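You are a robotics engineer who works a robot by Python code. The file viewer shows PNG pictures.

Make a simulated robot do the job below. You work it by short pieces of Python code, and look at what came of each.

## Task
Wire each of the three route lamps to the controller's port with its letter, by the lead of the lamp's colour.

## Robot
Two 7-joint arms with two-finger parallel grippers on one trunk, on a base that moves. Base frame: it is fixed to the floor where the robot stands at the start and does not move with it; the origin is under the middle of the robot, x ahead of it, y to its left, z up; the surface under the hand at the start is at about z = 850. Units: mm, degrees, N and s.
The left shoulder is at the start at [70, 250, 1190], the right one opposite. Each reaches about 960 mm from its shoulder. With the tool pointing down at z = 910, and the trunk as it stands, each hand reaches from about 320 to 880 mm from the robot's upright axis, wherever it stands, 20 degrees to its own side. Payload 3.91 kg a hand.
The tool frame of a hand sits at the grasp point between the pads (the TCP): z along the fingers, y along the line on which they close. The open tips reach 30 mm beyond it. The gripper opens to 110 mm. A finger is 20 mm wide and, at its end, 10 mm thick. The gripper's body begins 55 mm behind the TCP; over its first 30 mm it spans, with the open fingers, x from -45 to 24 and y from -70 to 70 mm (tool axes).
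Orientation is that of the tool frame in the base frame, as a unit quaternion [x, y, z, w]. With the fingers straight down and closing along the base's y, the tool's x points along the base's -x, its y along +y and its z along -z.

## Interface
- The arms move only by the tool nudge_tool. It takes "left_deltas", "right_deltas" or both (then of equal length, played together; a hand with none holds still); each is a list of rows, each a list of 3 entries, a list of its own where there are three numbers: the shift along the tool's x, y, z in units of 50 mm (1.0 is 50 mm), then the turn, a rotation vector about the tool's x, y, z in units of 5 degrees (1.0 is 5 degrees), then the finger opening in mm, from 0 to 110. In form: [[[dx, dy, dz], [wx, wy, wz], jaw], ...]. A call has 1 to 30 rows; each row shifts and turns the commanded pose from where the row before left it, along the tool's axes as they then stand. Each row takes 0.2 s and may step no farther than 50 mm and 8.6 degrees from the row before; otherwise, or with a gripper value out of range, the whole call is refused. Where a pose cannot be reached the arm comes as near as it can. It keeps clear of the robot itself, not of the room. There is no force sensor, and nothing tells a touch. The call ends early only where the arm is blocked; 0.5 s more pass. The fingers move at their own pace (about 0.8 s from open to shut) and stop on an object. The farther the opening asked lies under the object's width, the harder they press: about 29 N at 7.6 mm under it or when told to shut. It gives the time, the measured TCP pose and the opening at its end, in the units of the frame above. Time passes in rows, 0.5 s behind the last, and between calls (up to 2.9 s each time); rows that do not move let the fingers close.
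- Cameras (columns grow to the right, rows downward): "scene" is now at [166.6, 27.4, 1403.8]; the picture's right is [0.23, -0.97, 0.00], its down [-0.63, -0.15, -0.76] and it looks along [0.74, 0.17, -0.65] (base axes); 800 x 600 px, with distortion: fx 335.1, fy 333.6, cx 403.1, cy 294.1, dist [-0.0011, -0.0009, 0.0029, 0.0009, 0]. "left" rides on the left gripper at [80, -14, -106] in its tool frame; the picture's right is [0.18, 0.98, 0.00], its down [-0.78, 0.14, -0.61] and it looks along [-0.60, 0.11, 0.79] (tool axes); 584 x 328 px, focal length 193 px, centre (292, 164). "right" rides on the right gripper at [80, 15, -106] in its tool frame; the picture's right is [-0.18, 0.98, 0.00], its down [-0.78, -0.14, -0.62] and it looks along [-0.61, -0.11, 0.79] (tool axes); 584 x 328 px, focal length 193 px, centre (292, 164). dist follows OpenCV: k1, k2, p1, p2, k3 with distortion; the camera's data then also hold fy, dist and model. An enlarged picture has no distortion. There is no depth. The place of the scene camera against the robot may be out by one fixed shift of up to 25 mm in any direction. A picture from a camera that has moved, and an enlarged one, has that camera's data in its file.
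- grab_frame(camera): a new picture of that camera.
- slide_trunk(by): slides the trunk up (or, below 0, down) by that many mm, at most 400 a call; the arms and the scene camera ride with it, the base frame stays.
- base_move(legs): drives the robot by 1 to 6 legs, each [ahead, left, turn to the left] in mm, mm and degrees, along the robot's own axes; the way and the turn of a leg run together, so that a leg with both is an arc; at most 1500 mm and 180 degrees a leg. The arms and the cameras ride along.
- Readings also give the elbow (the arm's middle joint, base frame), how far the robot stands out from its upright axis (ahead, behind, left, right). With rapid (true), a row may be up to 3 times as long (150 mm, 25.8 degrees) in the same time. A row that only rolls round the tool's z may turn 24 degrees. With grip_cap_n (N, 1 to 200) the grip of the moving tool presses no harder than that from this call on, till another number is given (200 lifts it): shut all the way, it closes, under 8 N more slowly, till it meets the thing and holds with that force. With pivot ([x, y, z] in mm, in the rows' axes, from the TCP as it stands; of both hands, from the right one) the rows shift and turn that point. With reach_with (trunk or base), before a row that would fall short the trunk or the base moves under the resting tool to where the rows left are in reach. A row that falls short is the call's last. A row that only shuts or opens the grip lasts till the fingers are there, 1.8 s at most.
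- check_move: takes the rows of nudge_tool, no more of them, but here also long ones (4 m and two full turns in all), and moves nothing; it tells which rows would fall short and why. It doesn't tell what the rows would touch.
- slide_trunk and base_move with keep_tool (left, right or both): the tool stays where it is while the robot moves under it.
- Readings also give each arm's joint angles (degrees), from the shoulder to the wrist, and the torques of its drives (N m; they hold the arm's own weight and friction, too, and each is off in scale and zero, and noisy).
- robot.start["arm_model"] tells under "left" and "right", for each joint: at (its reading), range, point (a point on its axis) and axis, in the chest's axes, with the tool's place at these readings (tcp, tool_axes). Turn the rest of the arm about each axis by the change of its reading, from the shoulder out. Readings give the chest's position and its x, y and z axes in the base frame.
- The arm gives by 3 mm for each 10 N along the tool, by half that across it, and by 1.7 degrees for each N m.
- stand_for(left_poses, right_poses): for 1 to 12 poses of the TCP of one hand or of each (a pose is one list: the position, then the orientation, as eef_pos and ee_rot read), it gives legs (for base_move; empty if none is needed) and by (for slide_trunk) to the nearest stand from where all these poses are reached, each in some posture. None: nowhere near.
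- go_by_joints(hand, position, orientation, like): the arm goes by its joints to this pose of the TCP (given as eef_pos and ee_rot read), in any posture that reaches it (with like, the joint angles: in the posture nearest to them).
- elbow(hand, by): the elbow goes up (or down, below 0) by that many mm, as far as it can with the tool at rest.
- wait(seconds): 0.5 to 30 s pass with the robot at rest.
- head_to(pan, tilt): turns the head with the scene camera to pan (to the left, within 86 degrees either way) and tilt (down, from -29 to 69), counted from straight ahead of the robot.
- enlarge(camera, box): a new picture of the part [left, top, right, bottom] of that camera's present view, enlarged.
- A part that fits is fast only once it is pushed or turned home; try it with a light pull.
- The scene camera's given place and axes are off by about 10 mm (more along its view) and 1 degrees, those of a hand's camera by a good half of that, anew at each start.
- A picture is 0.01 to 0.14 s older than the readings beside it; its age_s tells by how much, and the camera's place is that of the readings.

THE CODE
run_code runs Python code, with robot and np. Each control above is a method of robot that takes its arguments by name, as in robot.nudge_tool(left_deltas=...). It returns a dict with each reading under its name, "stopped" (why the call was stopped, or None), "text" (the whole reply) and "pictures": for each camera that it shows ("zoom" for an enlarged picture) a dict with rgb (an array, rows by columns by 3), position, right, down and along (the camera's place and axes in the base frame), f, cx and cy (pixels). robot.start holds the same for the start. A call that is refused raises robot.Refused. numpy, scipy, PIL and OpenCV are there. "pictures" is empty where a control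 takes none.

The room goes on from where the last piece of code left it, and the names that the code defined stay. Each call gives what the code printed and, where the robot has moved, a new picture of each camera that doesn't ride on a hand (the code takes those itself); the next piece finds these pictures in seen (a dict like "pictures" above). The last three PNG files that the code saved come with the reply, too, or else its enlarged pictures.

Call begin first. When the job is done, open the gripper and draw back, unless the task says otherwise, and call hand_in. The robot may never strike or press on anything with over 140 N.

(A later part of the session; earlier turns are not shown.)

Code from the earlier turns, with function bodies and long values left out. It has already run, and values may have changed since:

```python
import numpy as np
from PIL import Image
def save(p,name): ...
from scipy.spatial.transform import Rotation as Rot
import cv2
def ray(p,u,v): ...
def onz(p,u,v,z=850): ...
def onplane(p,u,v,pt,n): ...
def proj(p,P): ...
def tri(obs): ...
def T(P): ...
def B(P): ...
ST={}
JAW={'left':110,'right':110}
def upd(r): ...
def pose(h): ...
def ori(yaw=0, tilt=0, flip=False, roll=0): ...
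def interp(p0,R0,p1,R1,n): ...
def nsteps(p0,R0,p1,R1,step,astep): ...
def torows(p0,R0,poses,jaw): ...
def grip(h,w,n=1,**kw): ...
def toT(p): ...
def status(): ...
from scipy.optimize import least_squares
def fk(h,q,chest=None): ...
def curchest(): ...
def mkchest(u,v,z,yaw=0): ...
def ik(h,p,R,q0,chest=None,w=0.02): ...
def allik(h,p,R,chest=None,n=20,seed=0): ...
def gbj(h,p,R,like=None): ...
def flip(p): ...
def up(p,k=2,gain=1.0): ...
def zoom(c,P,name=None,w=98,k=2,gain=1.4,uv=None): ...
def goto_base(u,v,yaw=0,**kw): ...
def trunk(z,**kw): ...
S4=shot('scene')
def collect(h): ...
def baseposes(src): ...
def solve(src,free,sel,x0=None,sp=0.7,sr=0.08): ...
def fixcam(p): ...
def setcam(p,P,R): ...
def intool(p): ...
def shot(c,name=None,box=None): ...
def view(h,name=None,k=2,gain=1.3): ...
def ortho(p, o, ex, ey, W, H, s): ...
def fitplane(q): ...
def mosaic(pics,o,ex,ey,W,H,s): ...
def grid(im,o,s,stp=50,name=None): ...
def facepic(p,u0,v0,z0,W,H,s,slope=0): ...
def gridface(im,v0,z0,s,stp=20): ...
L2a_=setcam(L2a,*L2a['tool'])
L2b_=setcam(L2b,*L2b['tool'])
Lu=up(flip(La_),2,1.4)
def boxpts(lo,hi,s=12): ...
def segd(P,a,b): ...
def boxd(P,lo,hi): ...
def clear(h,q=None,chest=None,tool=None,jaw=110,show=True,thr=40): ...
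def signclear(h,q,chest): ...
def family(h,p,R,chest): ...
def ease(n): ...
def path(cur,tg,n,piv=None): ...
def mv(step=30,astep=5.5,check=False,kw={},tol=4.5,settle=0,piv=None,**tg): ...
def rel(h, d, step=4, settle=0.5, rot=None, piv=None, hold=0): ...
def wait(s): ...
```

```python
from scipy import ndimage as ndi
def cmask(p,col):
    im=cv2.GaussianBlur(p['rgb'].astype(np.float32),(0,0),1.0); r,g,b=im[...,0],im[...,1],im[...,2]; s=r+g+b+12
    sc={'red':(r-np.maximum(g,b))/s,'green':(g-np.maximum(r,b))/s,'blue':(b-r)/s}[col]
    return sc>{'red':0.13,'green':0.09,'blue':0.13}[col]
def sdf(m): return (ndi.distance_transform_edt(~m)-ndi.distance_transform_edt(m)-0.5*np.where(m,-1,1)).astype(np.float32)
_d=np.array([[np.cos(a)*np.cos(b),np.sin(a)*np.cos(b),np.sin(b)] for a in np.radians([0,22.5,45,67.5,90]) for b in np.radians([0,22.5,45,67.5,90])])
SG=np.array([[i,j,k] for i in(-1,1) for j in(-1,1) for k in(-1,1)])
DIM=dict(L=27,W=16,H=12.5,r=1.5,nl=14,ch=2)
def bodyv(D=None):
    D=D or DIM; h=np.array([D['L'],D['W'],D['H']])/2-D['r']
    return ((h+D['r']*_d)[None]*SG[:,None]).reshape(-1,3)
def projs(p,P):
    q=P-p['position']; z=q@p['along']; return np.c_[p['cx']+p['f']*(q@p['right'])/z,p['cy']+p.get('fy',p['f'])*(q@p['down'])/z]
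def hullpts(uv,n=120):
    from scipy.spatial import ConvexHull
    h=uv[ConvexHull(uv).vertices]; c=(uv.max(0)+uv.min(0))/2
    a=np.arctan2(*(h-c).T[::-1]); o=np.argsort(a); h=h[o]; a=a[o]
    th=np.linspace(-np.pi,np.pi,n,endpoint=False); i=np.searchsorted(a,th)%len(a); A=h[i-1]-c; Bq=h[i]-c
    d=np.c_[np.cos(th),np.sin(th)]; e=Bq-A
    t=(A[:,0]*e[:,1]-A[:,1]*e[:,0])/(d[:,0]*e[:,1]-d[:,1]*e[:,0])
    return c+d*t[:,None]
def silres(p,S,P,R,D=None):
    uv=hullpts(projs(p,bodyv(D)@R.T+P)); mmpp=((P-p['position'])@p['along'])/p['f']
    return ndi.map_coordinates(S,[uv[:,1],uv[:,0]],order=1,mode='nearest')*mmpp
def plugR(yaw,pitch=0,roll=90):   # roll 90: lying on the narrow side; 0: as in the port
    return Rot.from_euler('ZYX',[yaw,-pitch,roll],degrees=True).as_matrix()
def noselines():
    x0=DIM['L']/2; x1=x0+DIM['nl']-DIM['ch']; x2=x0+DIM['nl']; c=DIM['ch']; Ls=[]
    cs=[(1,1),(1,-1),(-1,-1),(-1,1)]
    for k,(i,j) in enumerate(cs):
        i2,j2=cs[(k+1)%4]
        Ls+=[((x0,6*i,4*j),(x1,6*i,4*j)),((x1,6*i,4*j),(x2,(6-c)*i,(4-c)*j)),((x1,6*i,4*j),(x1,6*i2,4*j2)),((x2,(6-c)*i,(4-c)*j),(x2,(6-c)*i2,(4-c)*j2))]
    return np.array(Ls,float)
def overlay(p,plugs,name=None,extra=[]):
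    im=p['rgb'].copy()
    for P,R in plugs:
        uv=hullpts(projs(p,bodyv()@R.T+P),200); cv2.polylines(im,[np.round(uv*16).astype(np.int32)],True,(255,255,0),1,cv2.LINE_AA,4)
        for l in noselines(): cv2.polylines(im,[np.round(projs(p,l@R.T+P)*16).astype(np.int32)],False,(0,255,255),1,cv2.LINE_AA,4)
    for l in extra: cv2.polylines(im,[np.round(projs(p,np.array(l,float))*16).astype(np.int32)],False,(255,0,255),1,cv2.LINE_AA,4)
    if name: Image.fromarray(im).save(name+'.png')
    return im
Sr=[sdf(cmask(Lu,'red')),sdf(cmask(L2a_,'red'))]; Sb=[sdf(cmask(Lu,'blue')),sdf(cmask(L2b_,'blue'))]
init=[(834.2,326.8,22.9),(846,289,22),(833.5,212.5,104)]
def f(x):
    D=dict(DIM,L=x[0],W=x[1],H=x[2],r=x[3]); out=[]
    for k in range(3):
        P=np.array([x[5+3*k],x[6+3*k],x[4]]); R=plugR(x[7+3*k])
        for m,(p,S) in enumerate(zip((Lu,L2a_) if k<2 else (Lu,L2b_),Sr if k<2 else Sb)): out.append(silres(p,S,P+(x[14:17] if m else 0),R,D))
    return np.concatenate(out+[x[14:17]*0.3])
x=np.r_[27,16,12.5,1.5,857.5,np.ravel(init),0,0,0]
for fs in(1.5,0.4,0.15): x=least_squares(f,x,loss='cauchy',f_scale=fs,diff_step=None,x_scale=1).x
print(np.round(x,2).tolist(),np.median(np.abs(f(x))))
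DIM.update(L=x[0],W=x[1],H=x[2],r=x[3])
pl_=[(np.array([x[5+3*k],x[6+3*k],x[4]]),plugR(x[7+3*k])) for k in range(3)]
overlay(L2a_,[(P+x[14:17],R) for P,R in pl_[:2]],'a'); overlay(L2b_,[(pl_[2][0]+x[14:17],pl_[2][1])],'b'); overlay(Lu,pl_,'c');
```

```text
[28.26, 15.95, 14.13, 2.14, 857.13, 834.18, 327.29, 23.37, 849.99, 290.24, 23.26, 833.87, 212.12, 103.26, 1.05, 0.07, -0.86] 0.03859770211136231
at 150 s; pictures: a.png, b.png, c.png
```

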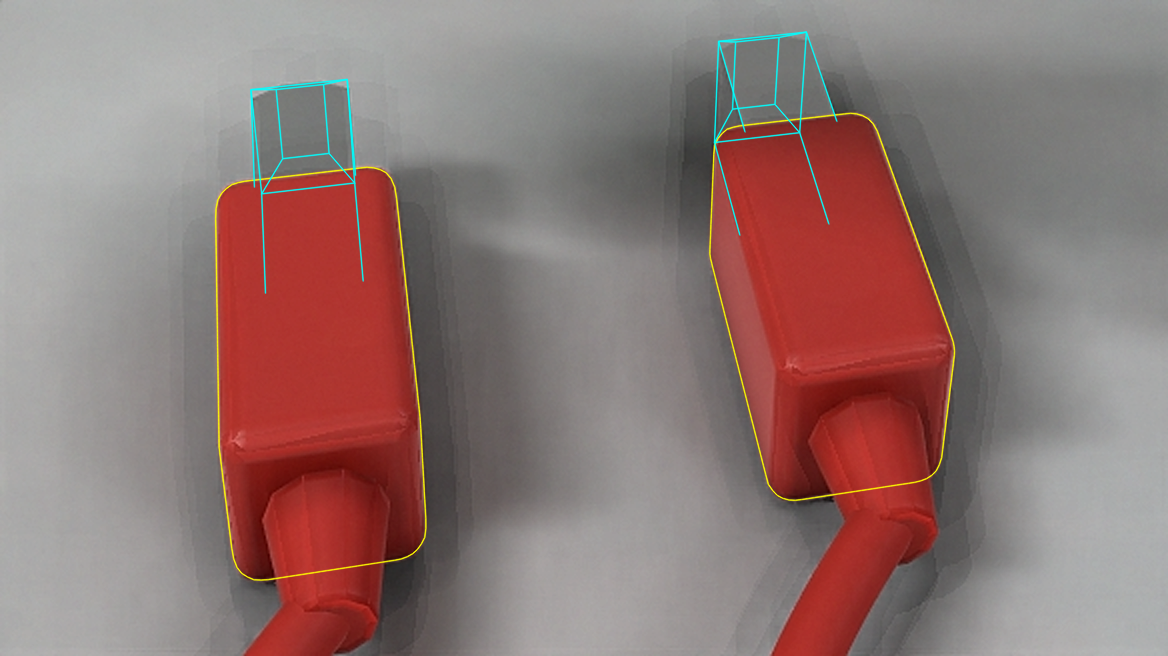

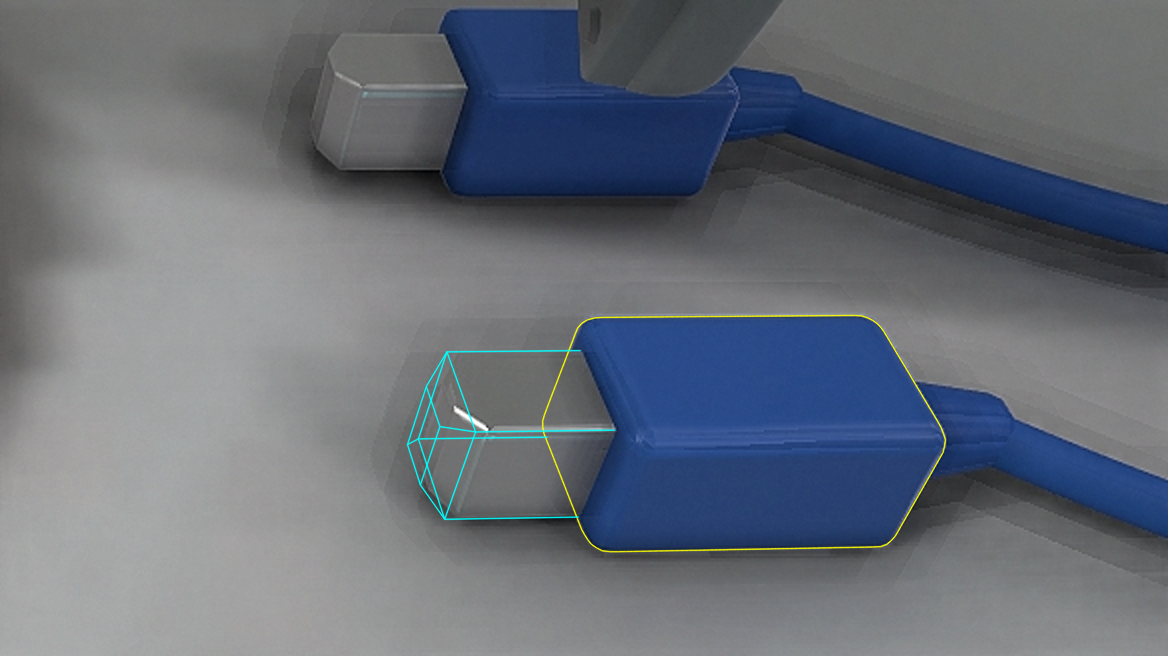

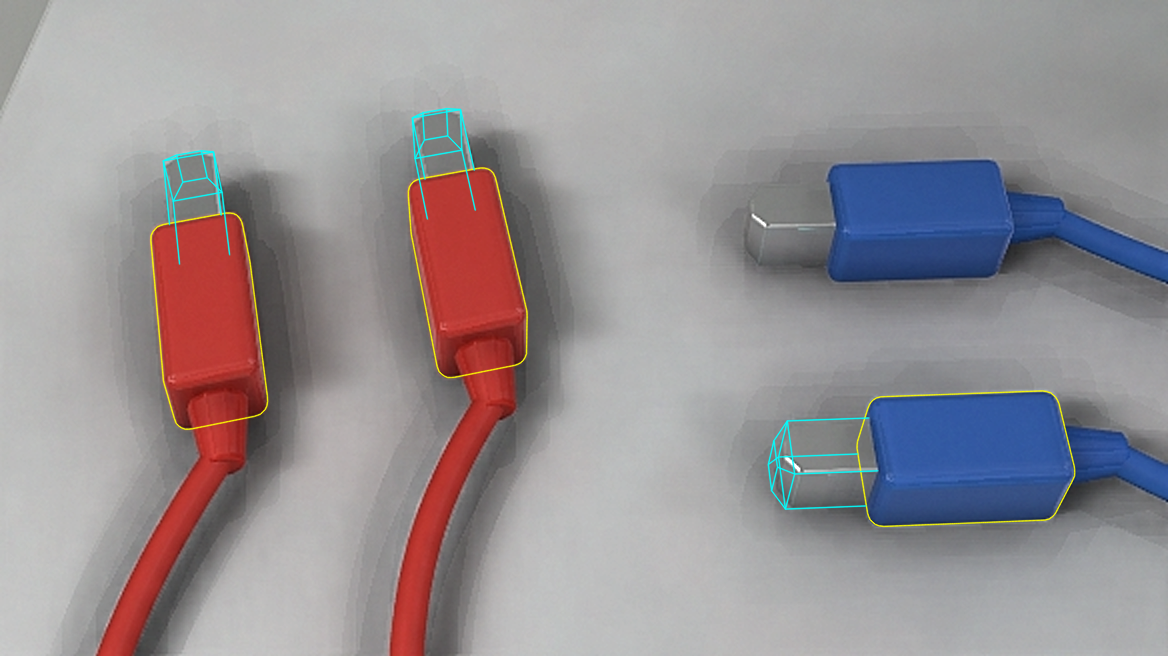

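```python
DIM.update(L=28.2,W=16.05,H=14.1,r=2.1,nl=13,ch=2)
def fit_table(p,col,u,v,yaw,roll=90,z=None,freez=False):
    S=sdf(cmask(p,col)); z=(857.5 if roll==90 else 856.5) if z is None else z
    def f(x): return np.r_[silres(p,S,np.array(x[:3]),plugR(x[3],0,roll)),(x[2]-z)*(0.05 if freez else 0.14)*np.ones(1 if freez else 40)]
    x=np.array([u,v,z,yaw],float)
    for fs in(4,1.5,0.4,0.15): x=least_squares(f,x,loss='cauchy',f_scale=fs).x
    print('fit',np.round(x,2).tolist(),'res',np.median(np.abs(f(x)[:120])).round(3)); return x[:3],plugR(x[3],0,roll),x[3]
JAW['left']=26
mv(left=([840,285,1020],ori(23,0)))
mv(left=([873,300,925],ori(23,0)),settle=1.5); status()
z=zoom('left',[850,290,857],None,w=110)
P,Rp,yaw=fit_table(z,'red',850,290,23,freez=True)
P,Rp,yaw=fit_table(z,'red',850,290,23); overlay(z,[(P,Rp)],'a'); view('left','b');
```

```text
left [872.6 301.  925.5] z [0.0, -0.0, -1.0] x [-0.92, -0.39, 0.0] w 25.6 elbow [ 567.3  436.9 1281.9] q [84.6, 21.4, -119.3, 51.6, 106.5, -62.4, 51.0]
right [ 690.8 -191.  1242.2] z [0.09, -0.01, -1.0] x [-1.0, 0.01, -0.09] w 110.0 elbow [ 443.7 -486.  1402.6] q [105.7, 50.3, -94.3, 106.6, 97.0, -91.8, 56.1]
base [118.2  62.7] -0.5 chest [ 123.1   62.4 1329.2] t 154.9
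fit [850.37, 290.46, 856.52, 23.29] res 0.033
fit [850.09, 290.26, 857.32, 23.45] res 0.044
at 155 s; pictures: scene, a.png, b.png
```

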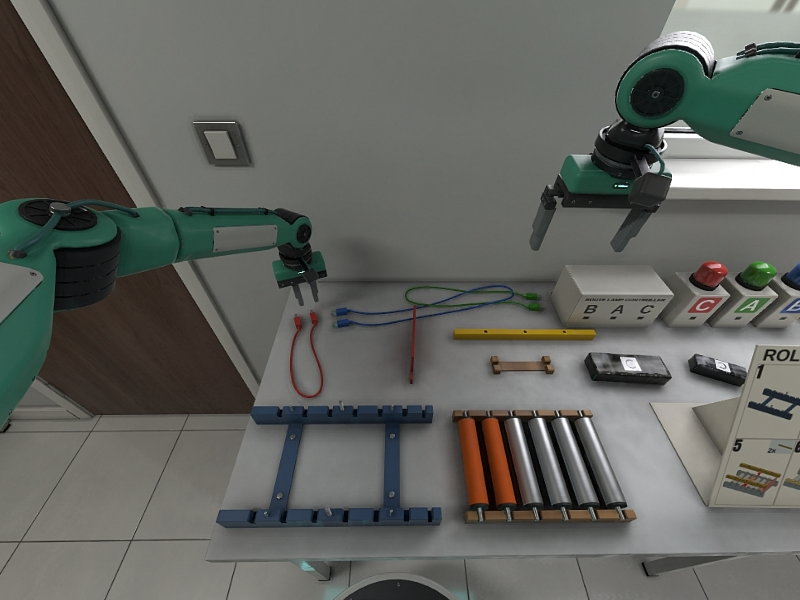

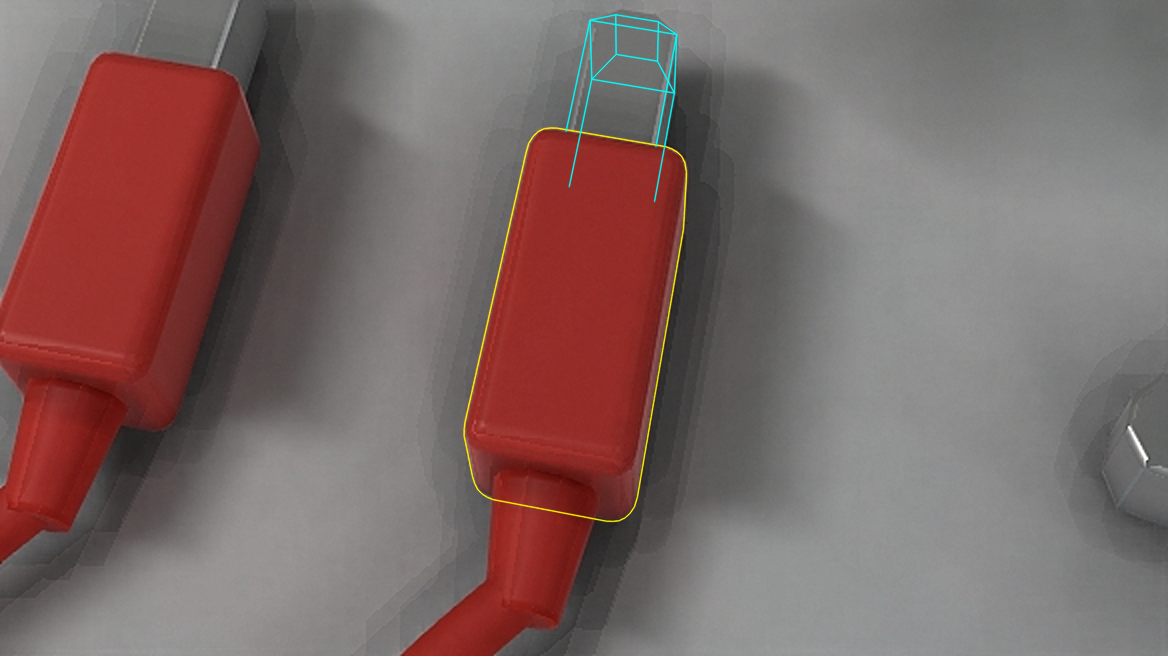

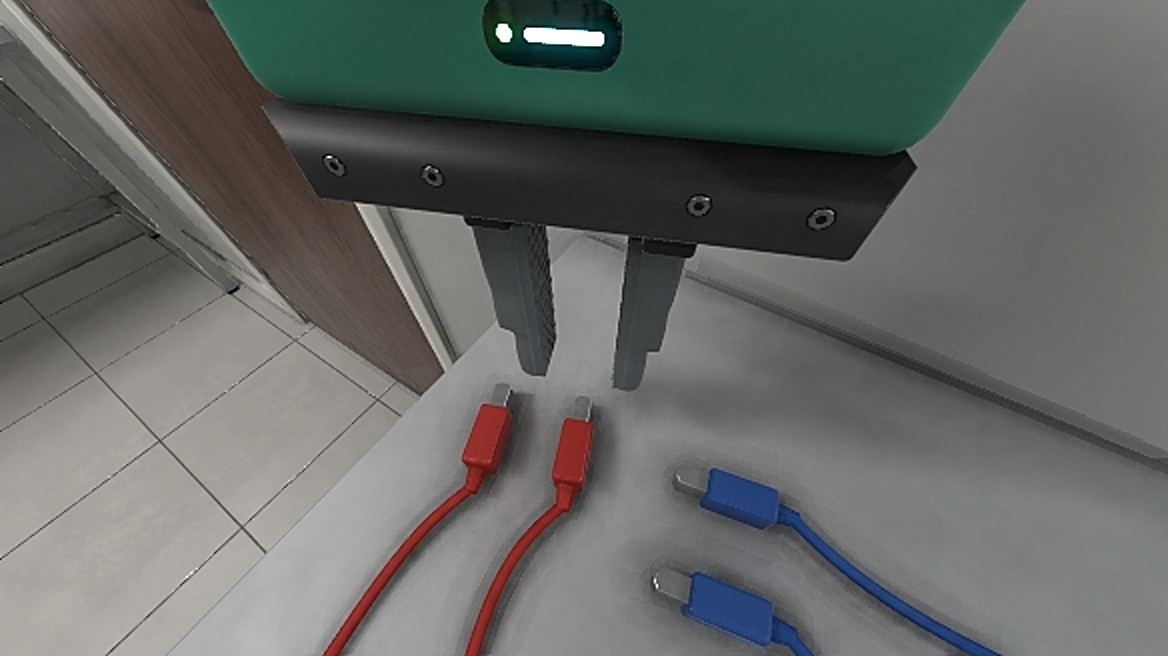

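```python
def tl(h): return shot(h)['tool']     # averaged tool pose
def goto_fine(h,p,R,piv=None,n=1,settle=1.0):
    for i in range(n):
        p0,R0=tl(h)
        rv=np.degrees(Rot.from_matrix(R@R0.T).as_rotvec())
        rel(h,np.array(p)-p0,rot=rv,settle=settle,step=8)
    p0,R0=tl(h); print('at',p0,'err',p0-p,np.round(np.degrees(Rot.from_matrix(R0@R.T).as_rotvec()),2).tolist())
def fingerlines(w):
    out=[]
    for s in(1,-1): out.append([(10,s*w/2,0),(10,s*w/2,30),(-10,s*w/2,30),(-10,s*w/2,0)])
    return out
a=Rp[:,0]; tgt=P+a*26; tgt[2]=882
goto_fine('left',tgt+[0,0,8],ori(yaw,0))
goto_fine('left',tgt,ori(yaw,0))
z=zoom('left',P+a*12,None,w=110); P2,Rp2,_=fit_table(z,'red',P[0],P[1],yaw,freez=True)
tp,tR=z['tool']; print('plug in tool',tR.T@(P2-tp))
overlay(z,[(P2,Rp2)],'a',[np.array(l)@tR.T+tp for l in fingerlines(ST['left_width'])]);
```

```text
at [874.3 301.3 891.7] err [0.4 0.7 1.7] [-0.1, 0.08, -0.38]
at [874.4 300.3 882.2] err [ 0.4 -0.3  0.2] [-0.02, -0.34, 0.11]
fit [851.24, 289.59, 858.29, 23.31] res 0.03
plug in tool [25.6 -0.5 23.8]
at 160 s; pictures: scene, a.png
```

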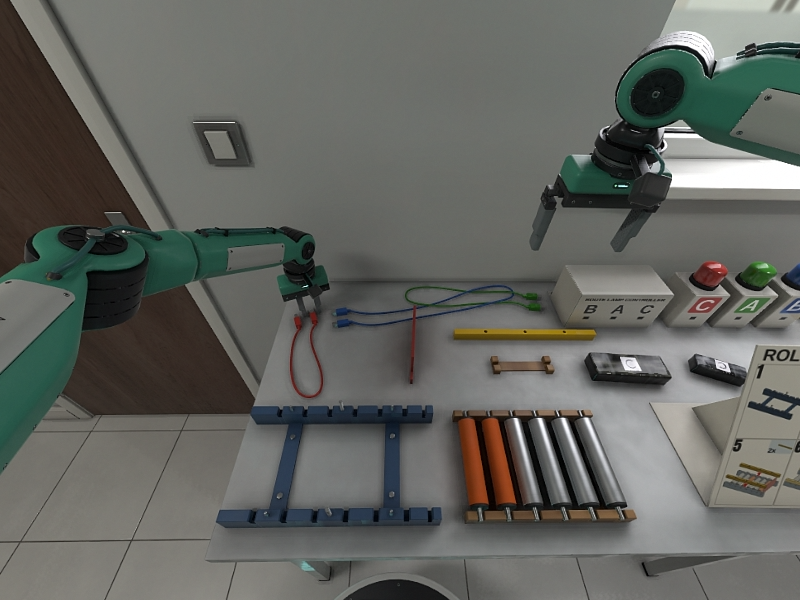

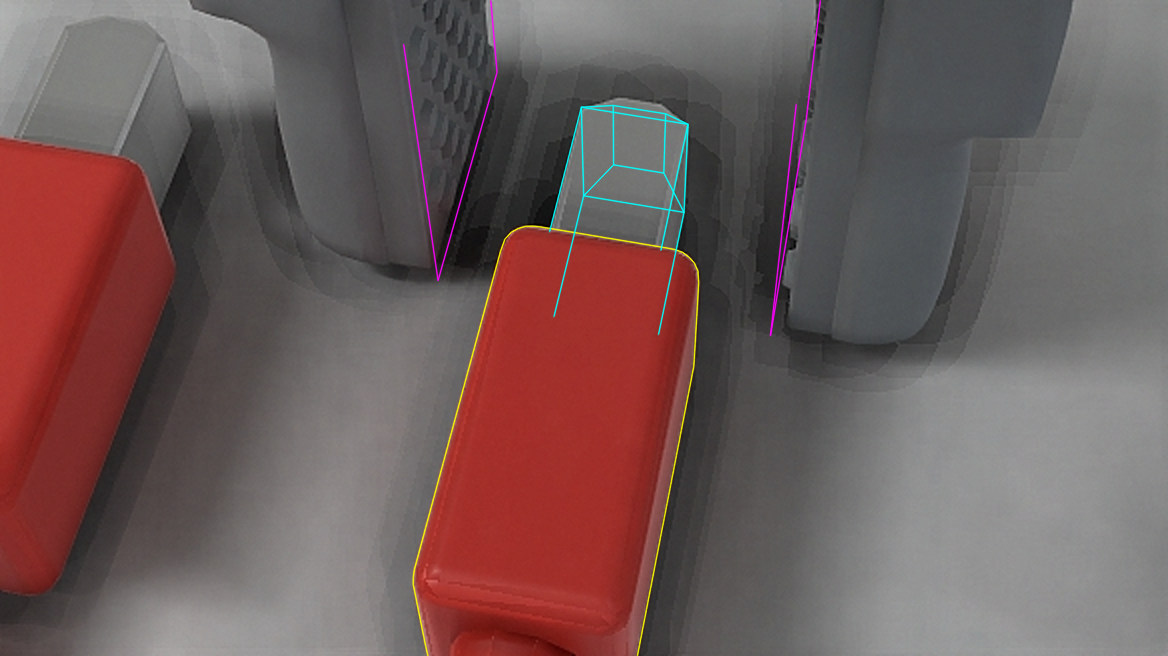

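```python
grip('left',14); print(grip('left',0,2))
rel('left',[-3,-2,40],step=8,settle=1)
def fit_tool(p,col,P0,R0,prior=(0.02,0.02,0.02,0.01,0.01,0.01),show=True):
    q=intool(p); S=sdf(cmask(p,col)); P0=np.array(P0,float)
    def un(x): return P0+x[:3],Rot.from_rotvec(np.radians(x[3:])).as_matrix()@R0
    def f(x): return np.r_[silres(q,S,*un(x)),x*np.array(prior)]
    x=np.zeros(6)
    for fs in(3,1.2,0.4,0.15): x=least_squares(f,x,loss='cauchy',f_scale=fs).x
    if show: print('in tool',np.round(un(x)[0],2).tolist(),'drot',np.round(x[3:],1).tolist(),'res',np.median(np.abs(f(x)[:120])).round(3))
    return un(x)
RA=ori(0,0).T@plugR(0,0,90)   # plug axes in the tool when held by the nose
def zoomtool(h,Pt,name=None,w=110):
    tp,tR=pose(h); p=zoom(h,tp+tR@np.array(Pt,float),None,w=w)
    if not p.get('flipped'): p=flip(p)
    if name: save(p,name+'.png')
    return p
z=zoomtool('left',[22,0,24]); HA=fit_tool(z,'red',[25.6,0,24],RA); overlay(intool(z),[HA],'a'); print(ST['left_width']); view('left','b');
```

```text
6.9
in tool [25.44, -0.07, 24.03] drot [-0.9, -0.1, 0.1] res 0.032
6.9
at 164 s; pictures: scene, a.png, b.png
```

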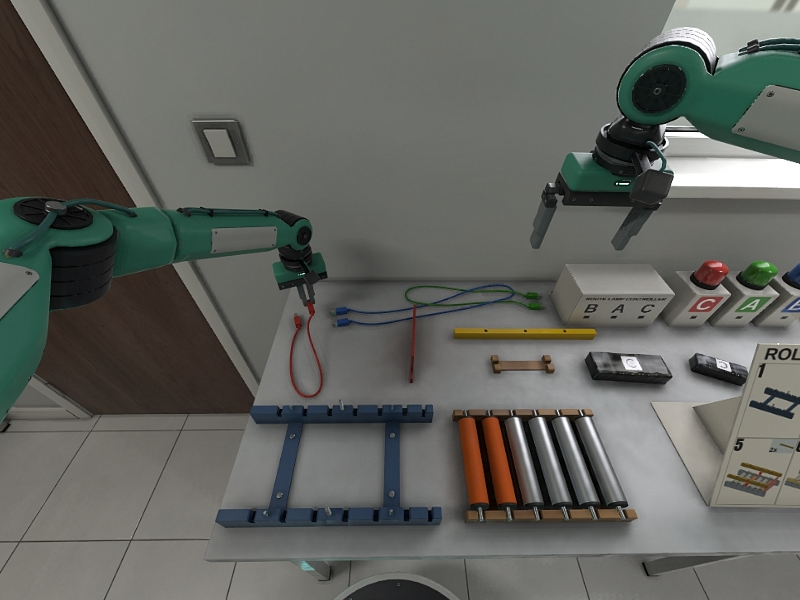

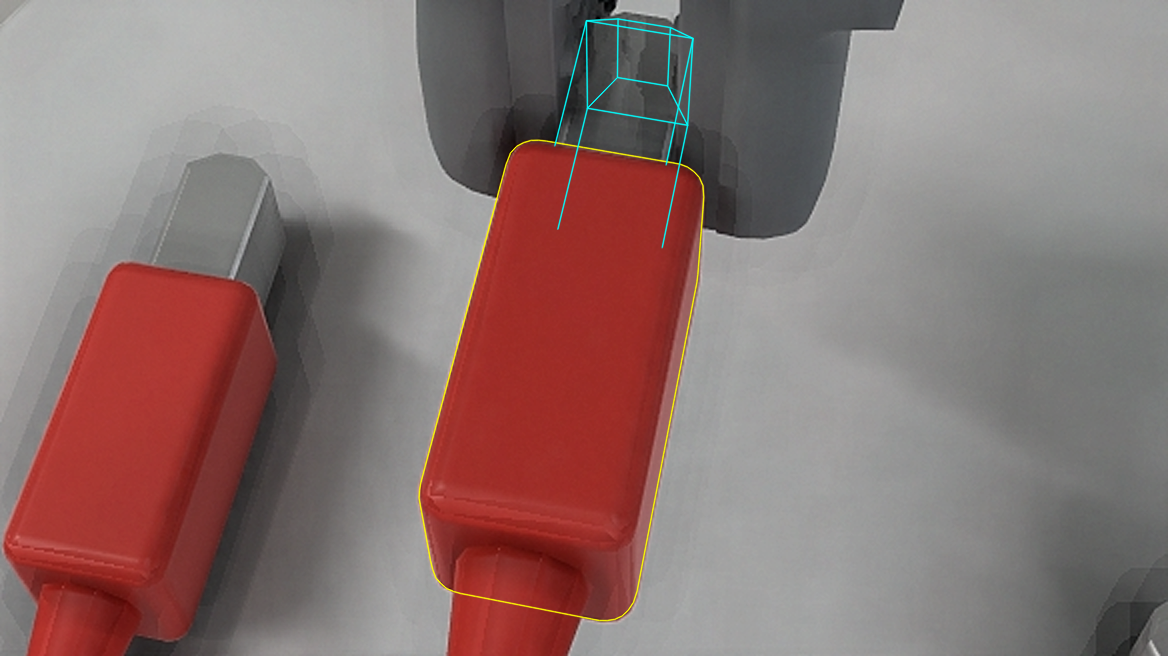

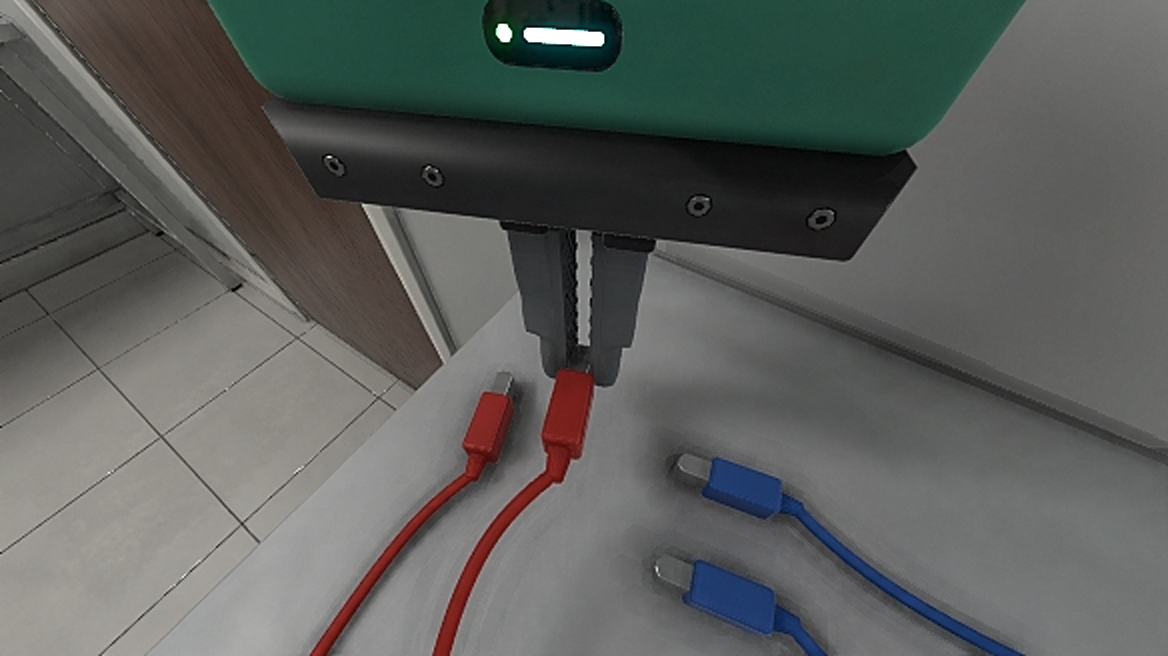

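```python
TILT=22
def place(Pw,Rw,H):   # tool pose that puts the held plug (H: its pose in the tool) at Pw,Rw
    R=Rw@H[1].T; return np.array(Pw,float)-R@H[0],R
HB0=(np.array([-3.7,0,23.5]),ori(0,TILT).T@plugR(0,0,0))
PH=np.array([800,210,1050.])
mv(left=([850,280,1020],ori(10,0)),step=20)
RL=ori(0,0,roll=-45); mv(left=(PH-RL@HA[0],RL),step=20)
RR=ori(0,TILT,roll=45); pr_=PH-RR@HB0[0]
JAW['right']=36
mv(right=(pr_-RR[:,2]*130,RR))
mv(right=(pr_-RR[:,2]*45,RR),step=15,settle=1); status()
view('right','a'); view('left','b');
```

```text
left [ 824.6  226.8 1065.4] z [0.0, -0.7, -0.71] x [-1.0, -0.01, 0.0] w 6.9 elbow [ 508.8  547.1 1278.3] q [81.5, 39.3, -94.7, 72.8, 129.5, -57.4, 17.9]
right [ 769.7  166.2 1096.6] z [0.37, 0.66, -0.65] x [-0.93, 0.27, -0.26] w 35.9 elbow [ 561.8 -303.7 1255.2] q [78.3, 19.5, -90.1, 91.5, 64.5, -38.5, 88.5]
base [118.2  62.7] -0.5 chest [ 123.7   64.6 1330. ] t 174.5
at 175 s; pictures: scene, a.png, b.png
```

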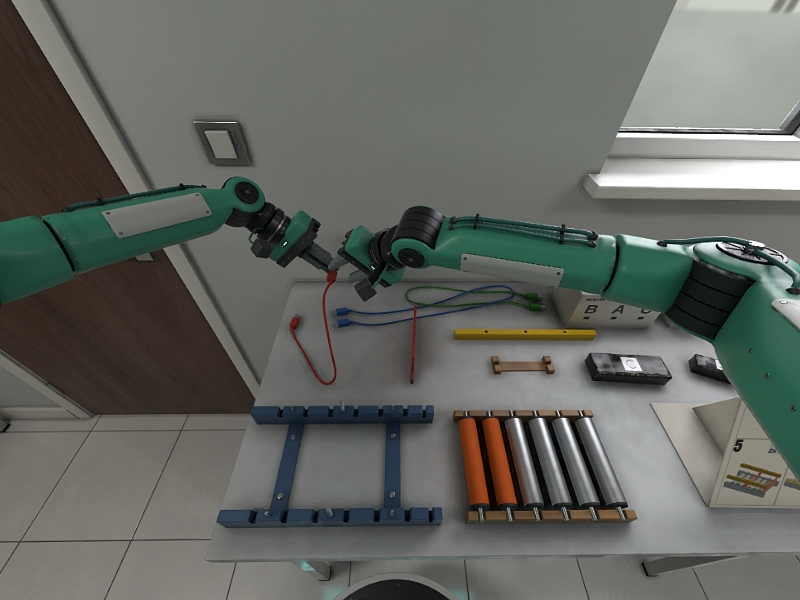

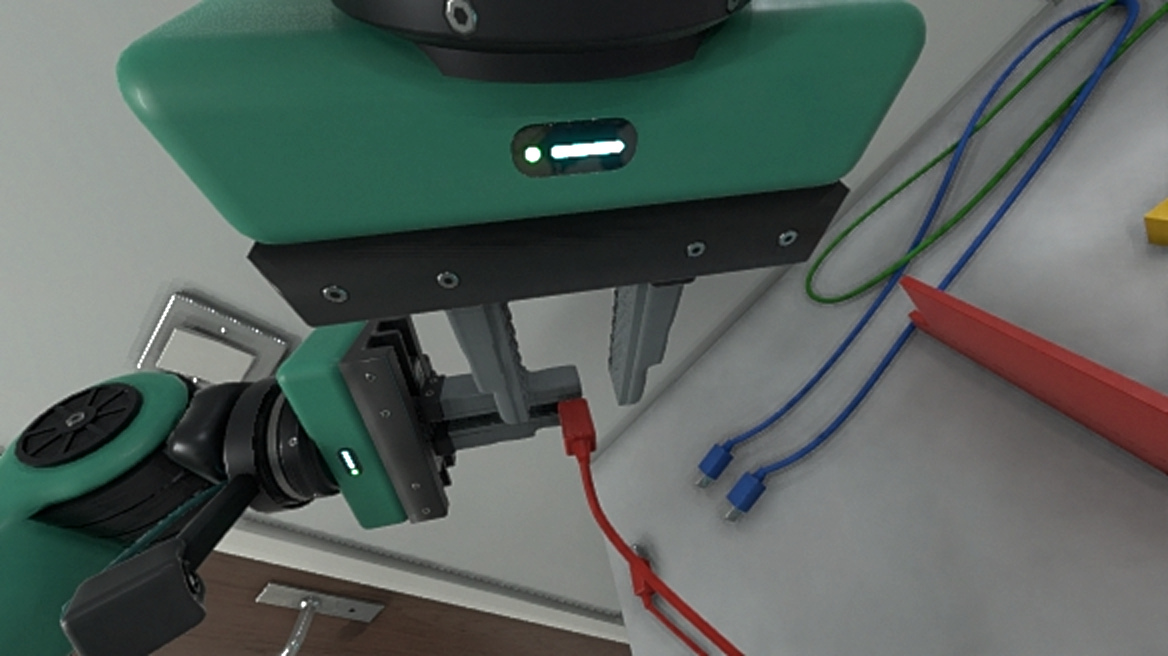

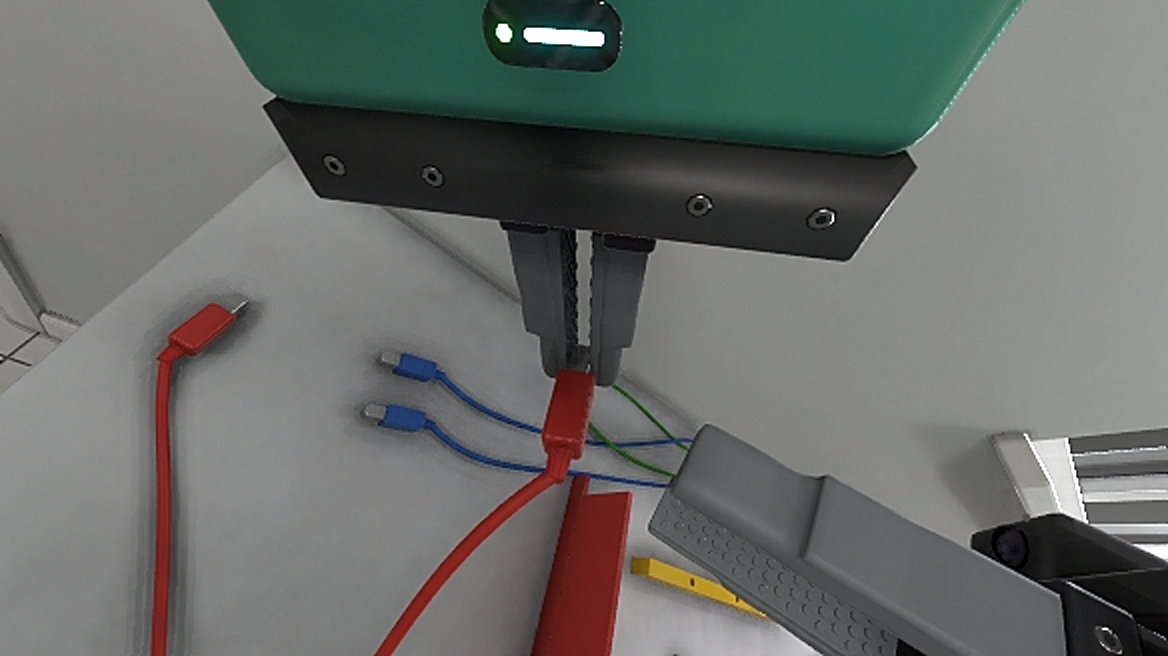

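```python
def held(h,H):
    p,R=tl(h); return p+R@H[0],R@H[1]
def plug_in(h,Pw,Rw):
    p,R=tl(h); return R.T@(Pw-p),R.T@Rw
def symfix(R,Rref):   # the plug looks the same after a half roll
    R2=R@np.diag([1,-1,-1.]); return R if np.trace(R.T@Rref)>np.trace(R2.T@Rref) else R2
z=zoomtool('left',[22,0,24]); HA=fit_tool(z,'red',*HA)
Pw,Rw=held('left',HA); h0=plug_in('right',Pw,Rw); h0=(h0[0],symfix(h0[1],HB0[1])); print(h0[0],np.degrees(Rot.from_matrix(h0[1]@HB0[1].T).as_rotvec()))
Rw=symfix(Rw,pose('right')[1]@HB0[1])
p1,R1=place(Pw,Rw,HB0)
goto_fine('right',p1-R1[:,2]*16,R1)
Pw,Rw=held('left',HA); h0=plug_in('right',Pw,Rw); h0=(h0[0],symfix(h0[1],HB0[1])); print(h0[0])
z=zoomtool('right',h0[0]); h1=fit_tool(z,'red',*h0); overlay(intool(z),[h1],'a',fingerlines(ST['right_width'])); view('left','b');
```

```text
in tool [25.48, -0.19, 24.08] drot [-0.1, 0.5, -0.3] res 0.03
[-3.2 -3.  70.7] [-1.1  0.5  0.5]
at [ 782.   184.4 1073.6] err [0.4 0.6 0.1] [0.0, -0.19, 0.23]
[-3.4 -0.6 39.1]
in tool [-3.77, 0.58, 39.48] drot [0.5, 0.1, -0.9] res 0.109
at 177 s; pictures: scene, a.png, b.png
```

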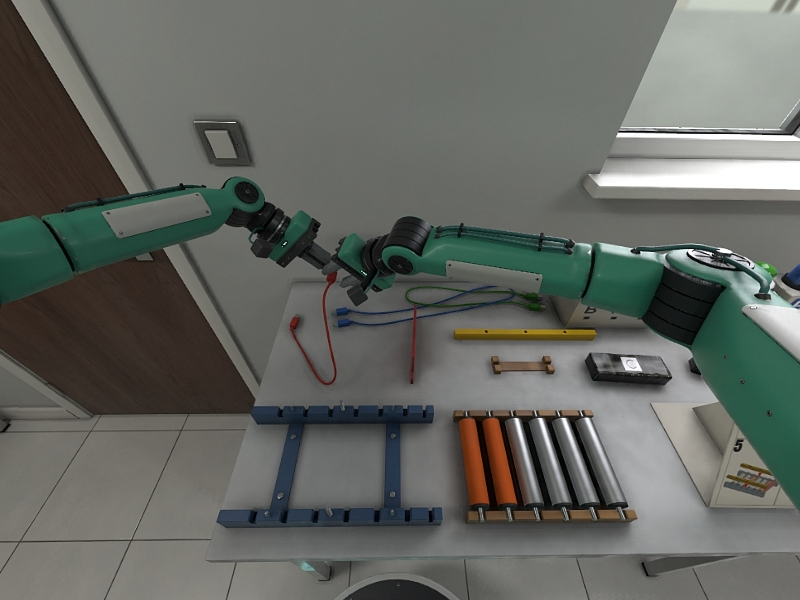

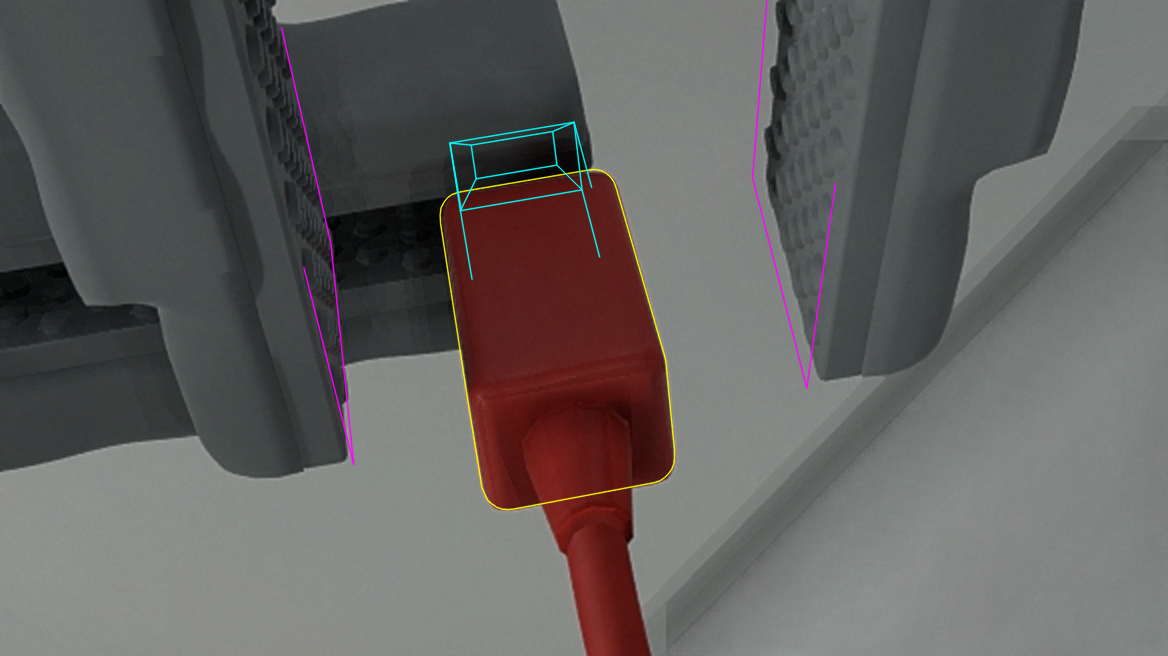

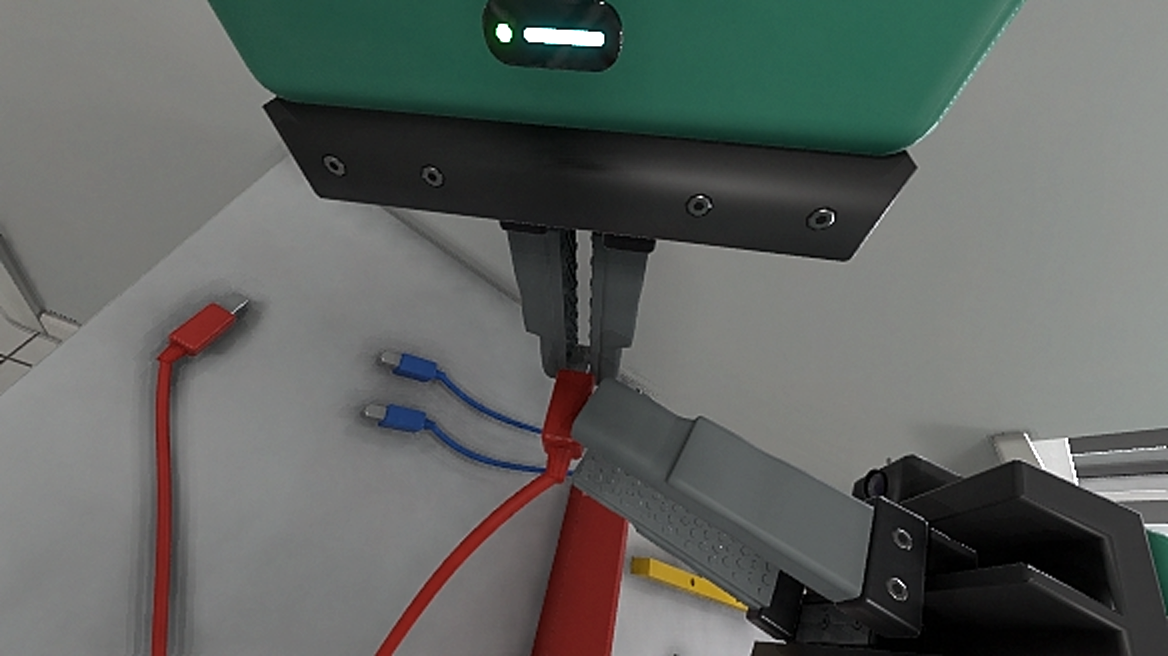

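```python
HB0=(np.array([-3.7,-0.4,23.5]),HB0[1])
tp,tR=pose('right'); rel('right',tR@(h1[0]-HB0[0]),settle=0.8)
z=zoomtool('right',HB0[0]); h1=fit_tool(z,'red',HB0[0],h1[1])
grip('right',22); print(grip('right',0,2))
print(grip('left',30,2)); 
tp,tR=pose('left'); rel('left',-tR[:,2]*40+[10,0,0],step=8,settle=1)
z=zoomtool('right',HB0[0]+[-8,0,3]); HB=fit_tool(z,'red',HB0[0],HB0[1]); overlay(intool(z),[HB],'a',fingerlines(ST['right_width'])); view('left','b'); print(ST['right_width'])
```

```text
in tool [-3.97, -0.64, 23.46] drot [0.2, -0.3, 0.1] res 0.102
14.8
29.7
in tool [-4.26, -0.38, 23.87] drot [1.3, 0.5, -0.1] res 0.118
14.8
at 184 s; pictures: scene, a.png, b.png
```

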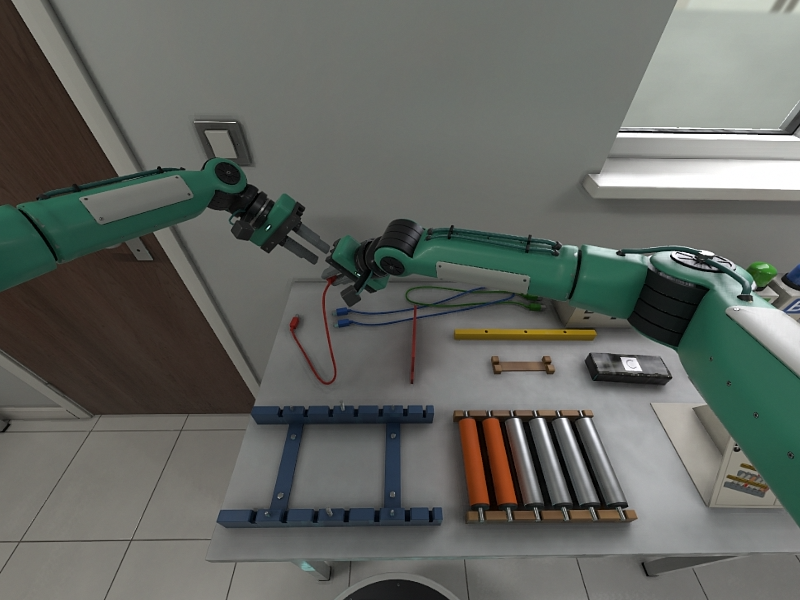

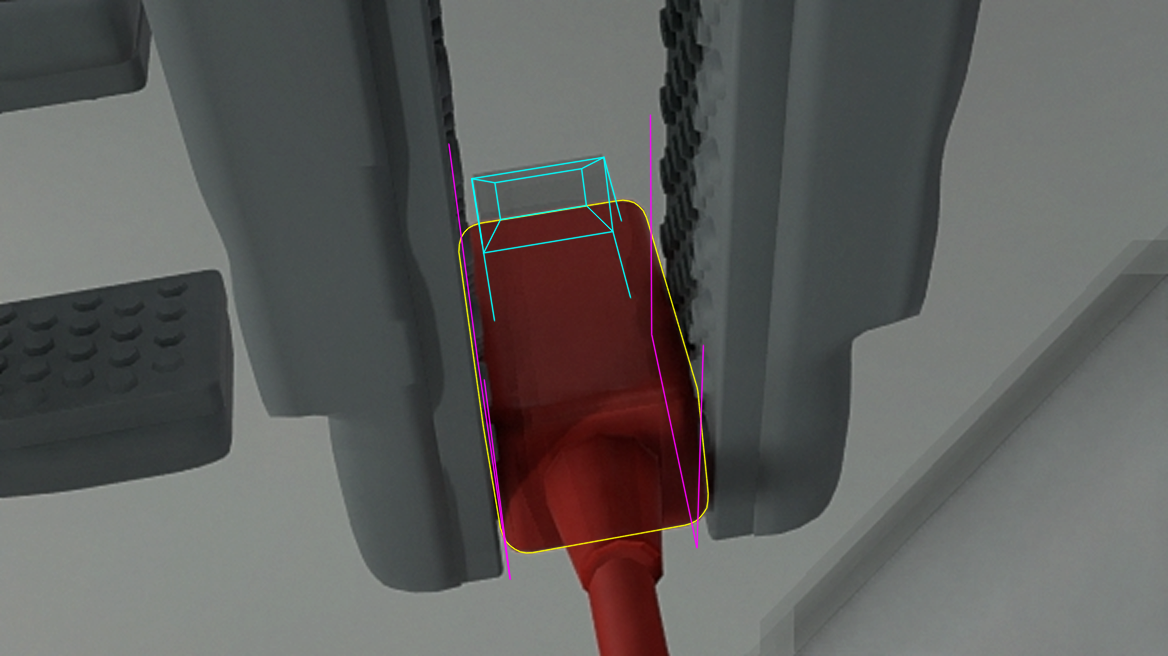

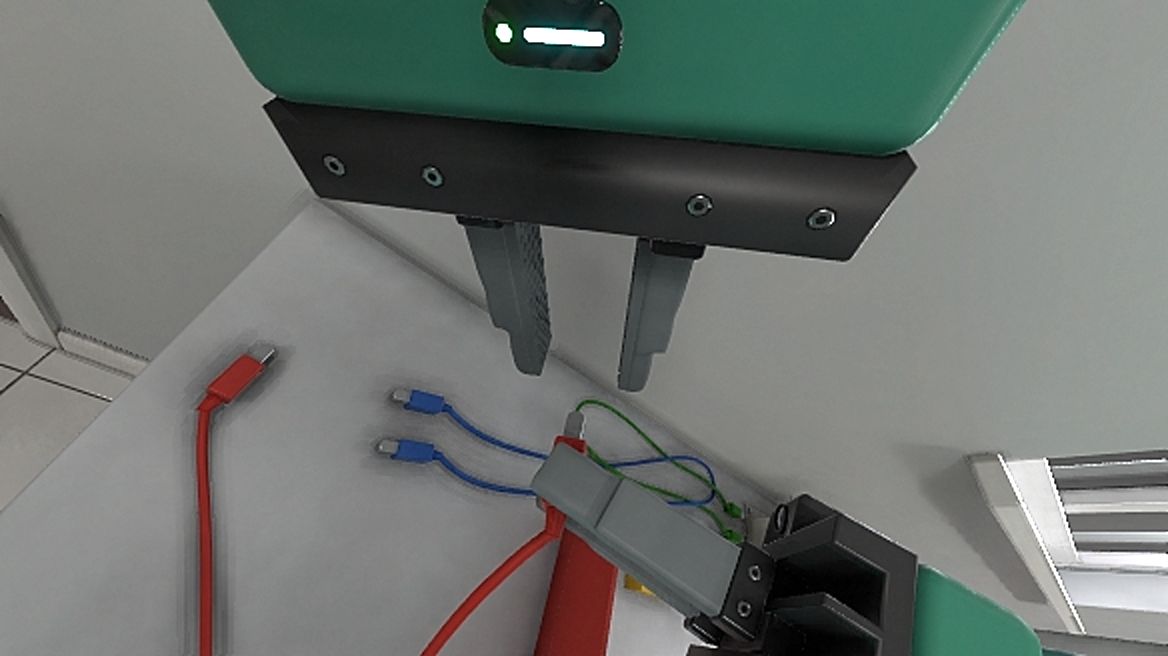

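```python
mv(left=([815,330,1080],ori(0,0)),step=20)
mv(right=place([800,140,1040],plugR(0,0,0),HB0),step=15)
JAW['left']=26
mv(left=([835,330,950],ori(10,0)),step=20,settle=1); status()
v=view('left','a')
```

```text
left [835.1 331.5 948.7] z [-0.0, -0.0, -1.0] x [-0.99, -0.17, 0.0] w 25.6 elbow [ 539.6  499.3 1302.1] q [87.9, 31.1, -116.9, 66.7, 100.0, -63.4, 43.9]
right [ 787.7  139.8 1059.6] z [0.38, 0.0, -0.93] x [-0.93, 0.0, -0.38] w 14.8 elbow [ 587.5 -198.2 1330.6] q [91.3, 4.1, -105.1, 78.3, 71.6, -69.9, 79.8]
base [118.2  62.7] -0.5 chest [ 124.6   64.7 1325.5] t 191.7
at 192 s; pictures: scene, a.png
```

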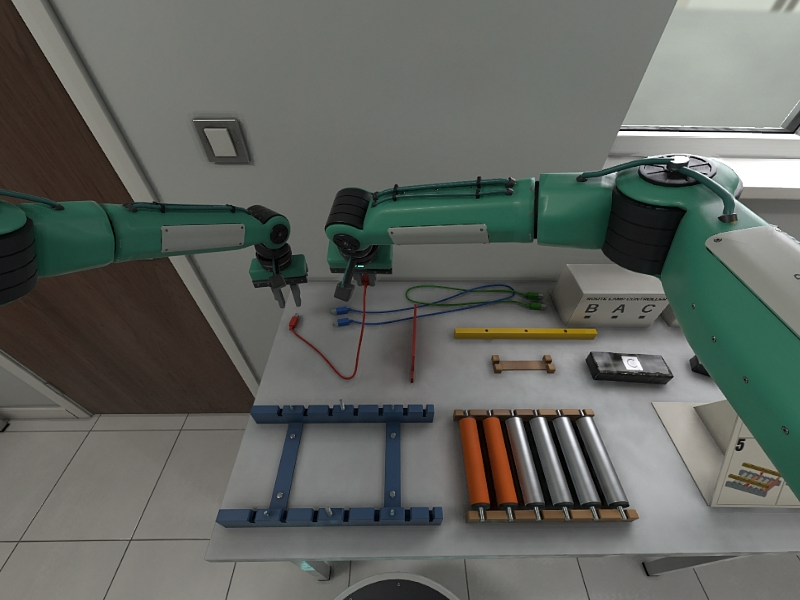

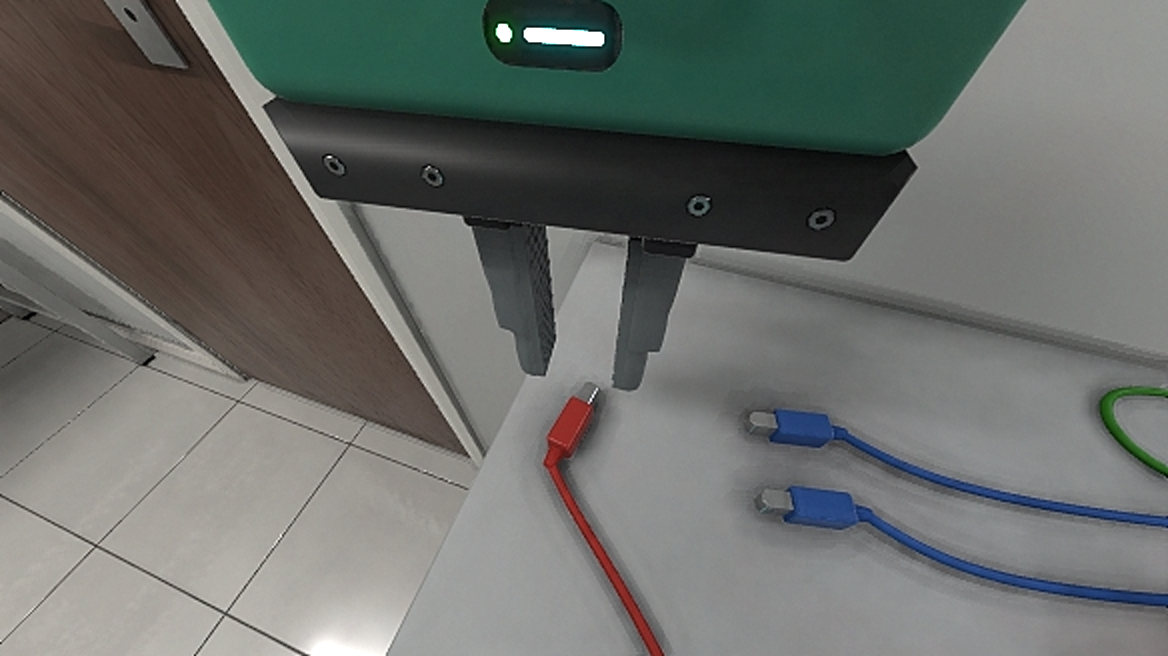

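```python
def guess(p,nose,tail,z=860):
    a=onz(p,*nose,z); b=onz(p,*tail,z); c=(a+b)/2; d=a-b; return c[0],c[1],np.degrees(np.arctan2(d[1],d[0]))
g=guess(v,(583,402),(560,447),862); print(g)
z=zoom('left',[g[0],g[1],857],None,w=110)
fit_table(z,'red',*g,roll=0,freez=True); fit_table(z,'red',*g,freez=True)
P,Rp,yaw=fit_table(z,'red',*g); overlay(z,[(P,Rp)],'a');
```

```text
(np.float64(831.0688677272544), np.float64(335.0256354661518), np.float64(-4.48003365049402))
fit [839.39, 338.98, 840.69, -6.94] res 0.034
fit [831.08, 336.16, 857.28, -7.08] res 0.04
fit [831.0, 336.13, 857.46, -7.06] res 0.035
at 192 s; pictures: a.png
```

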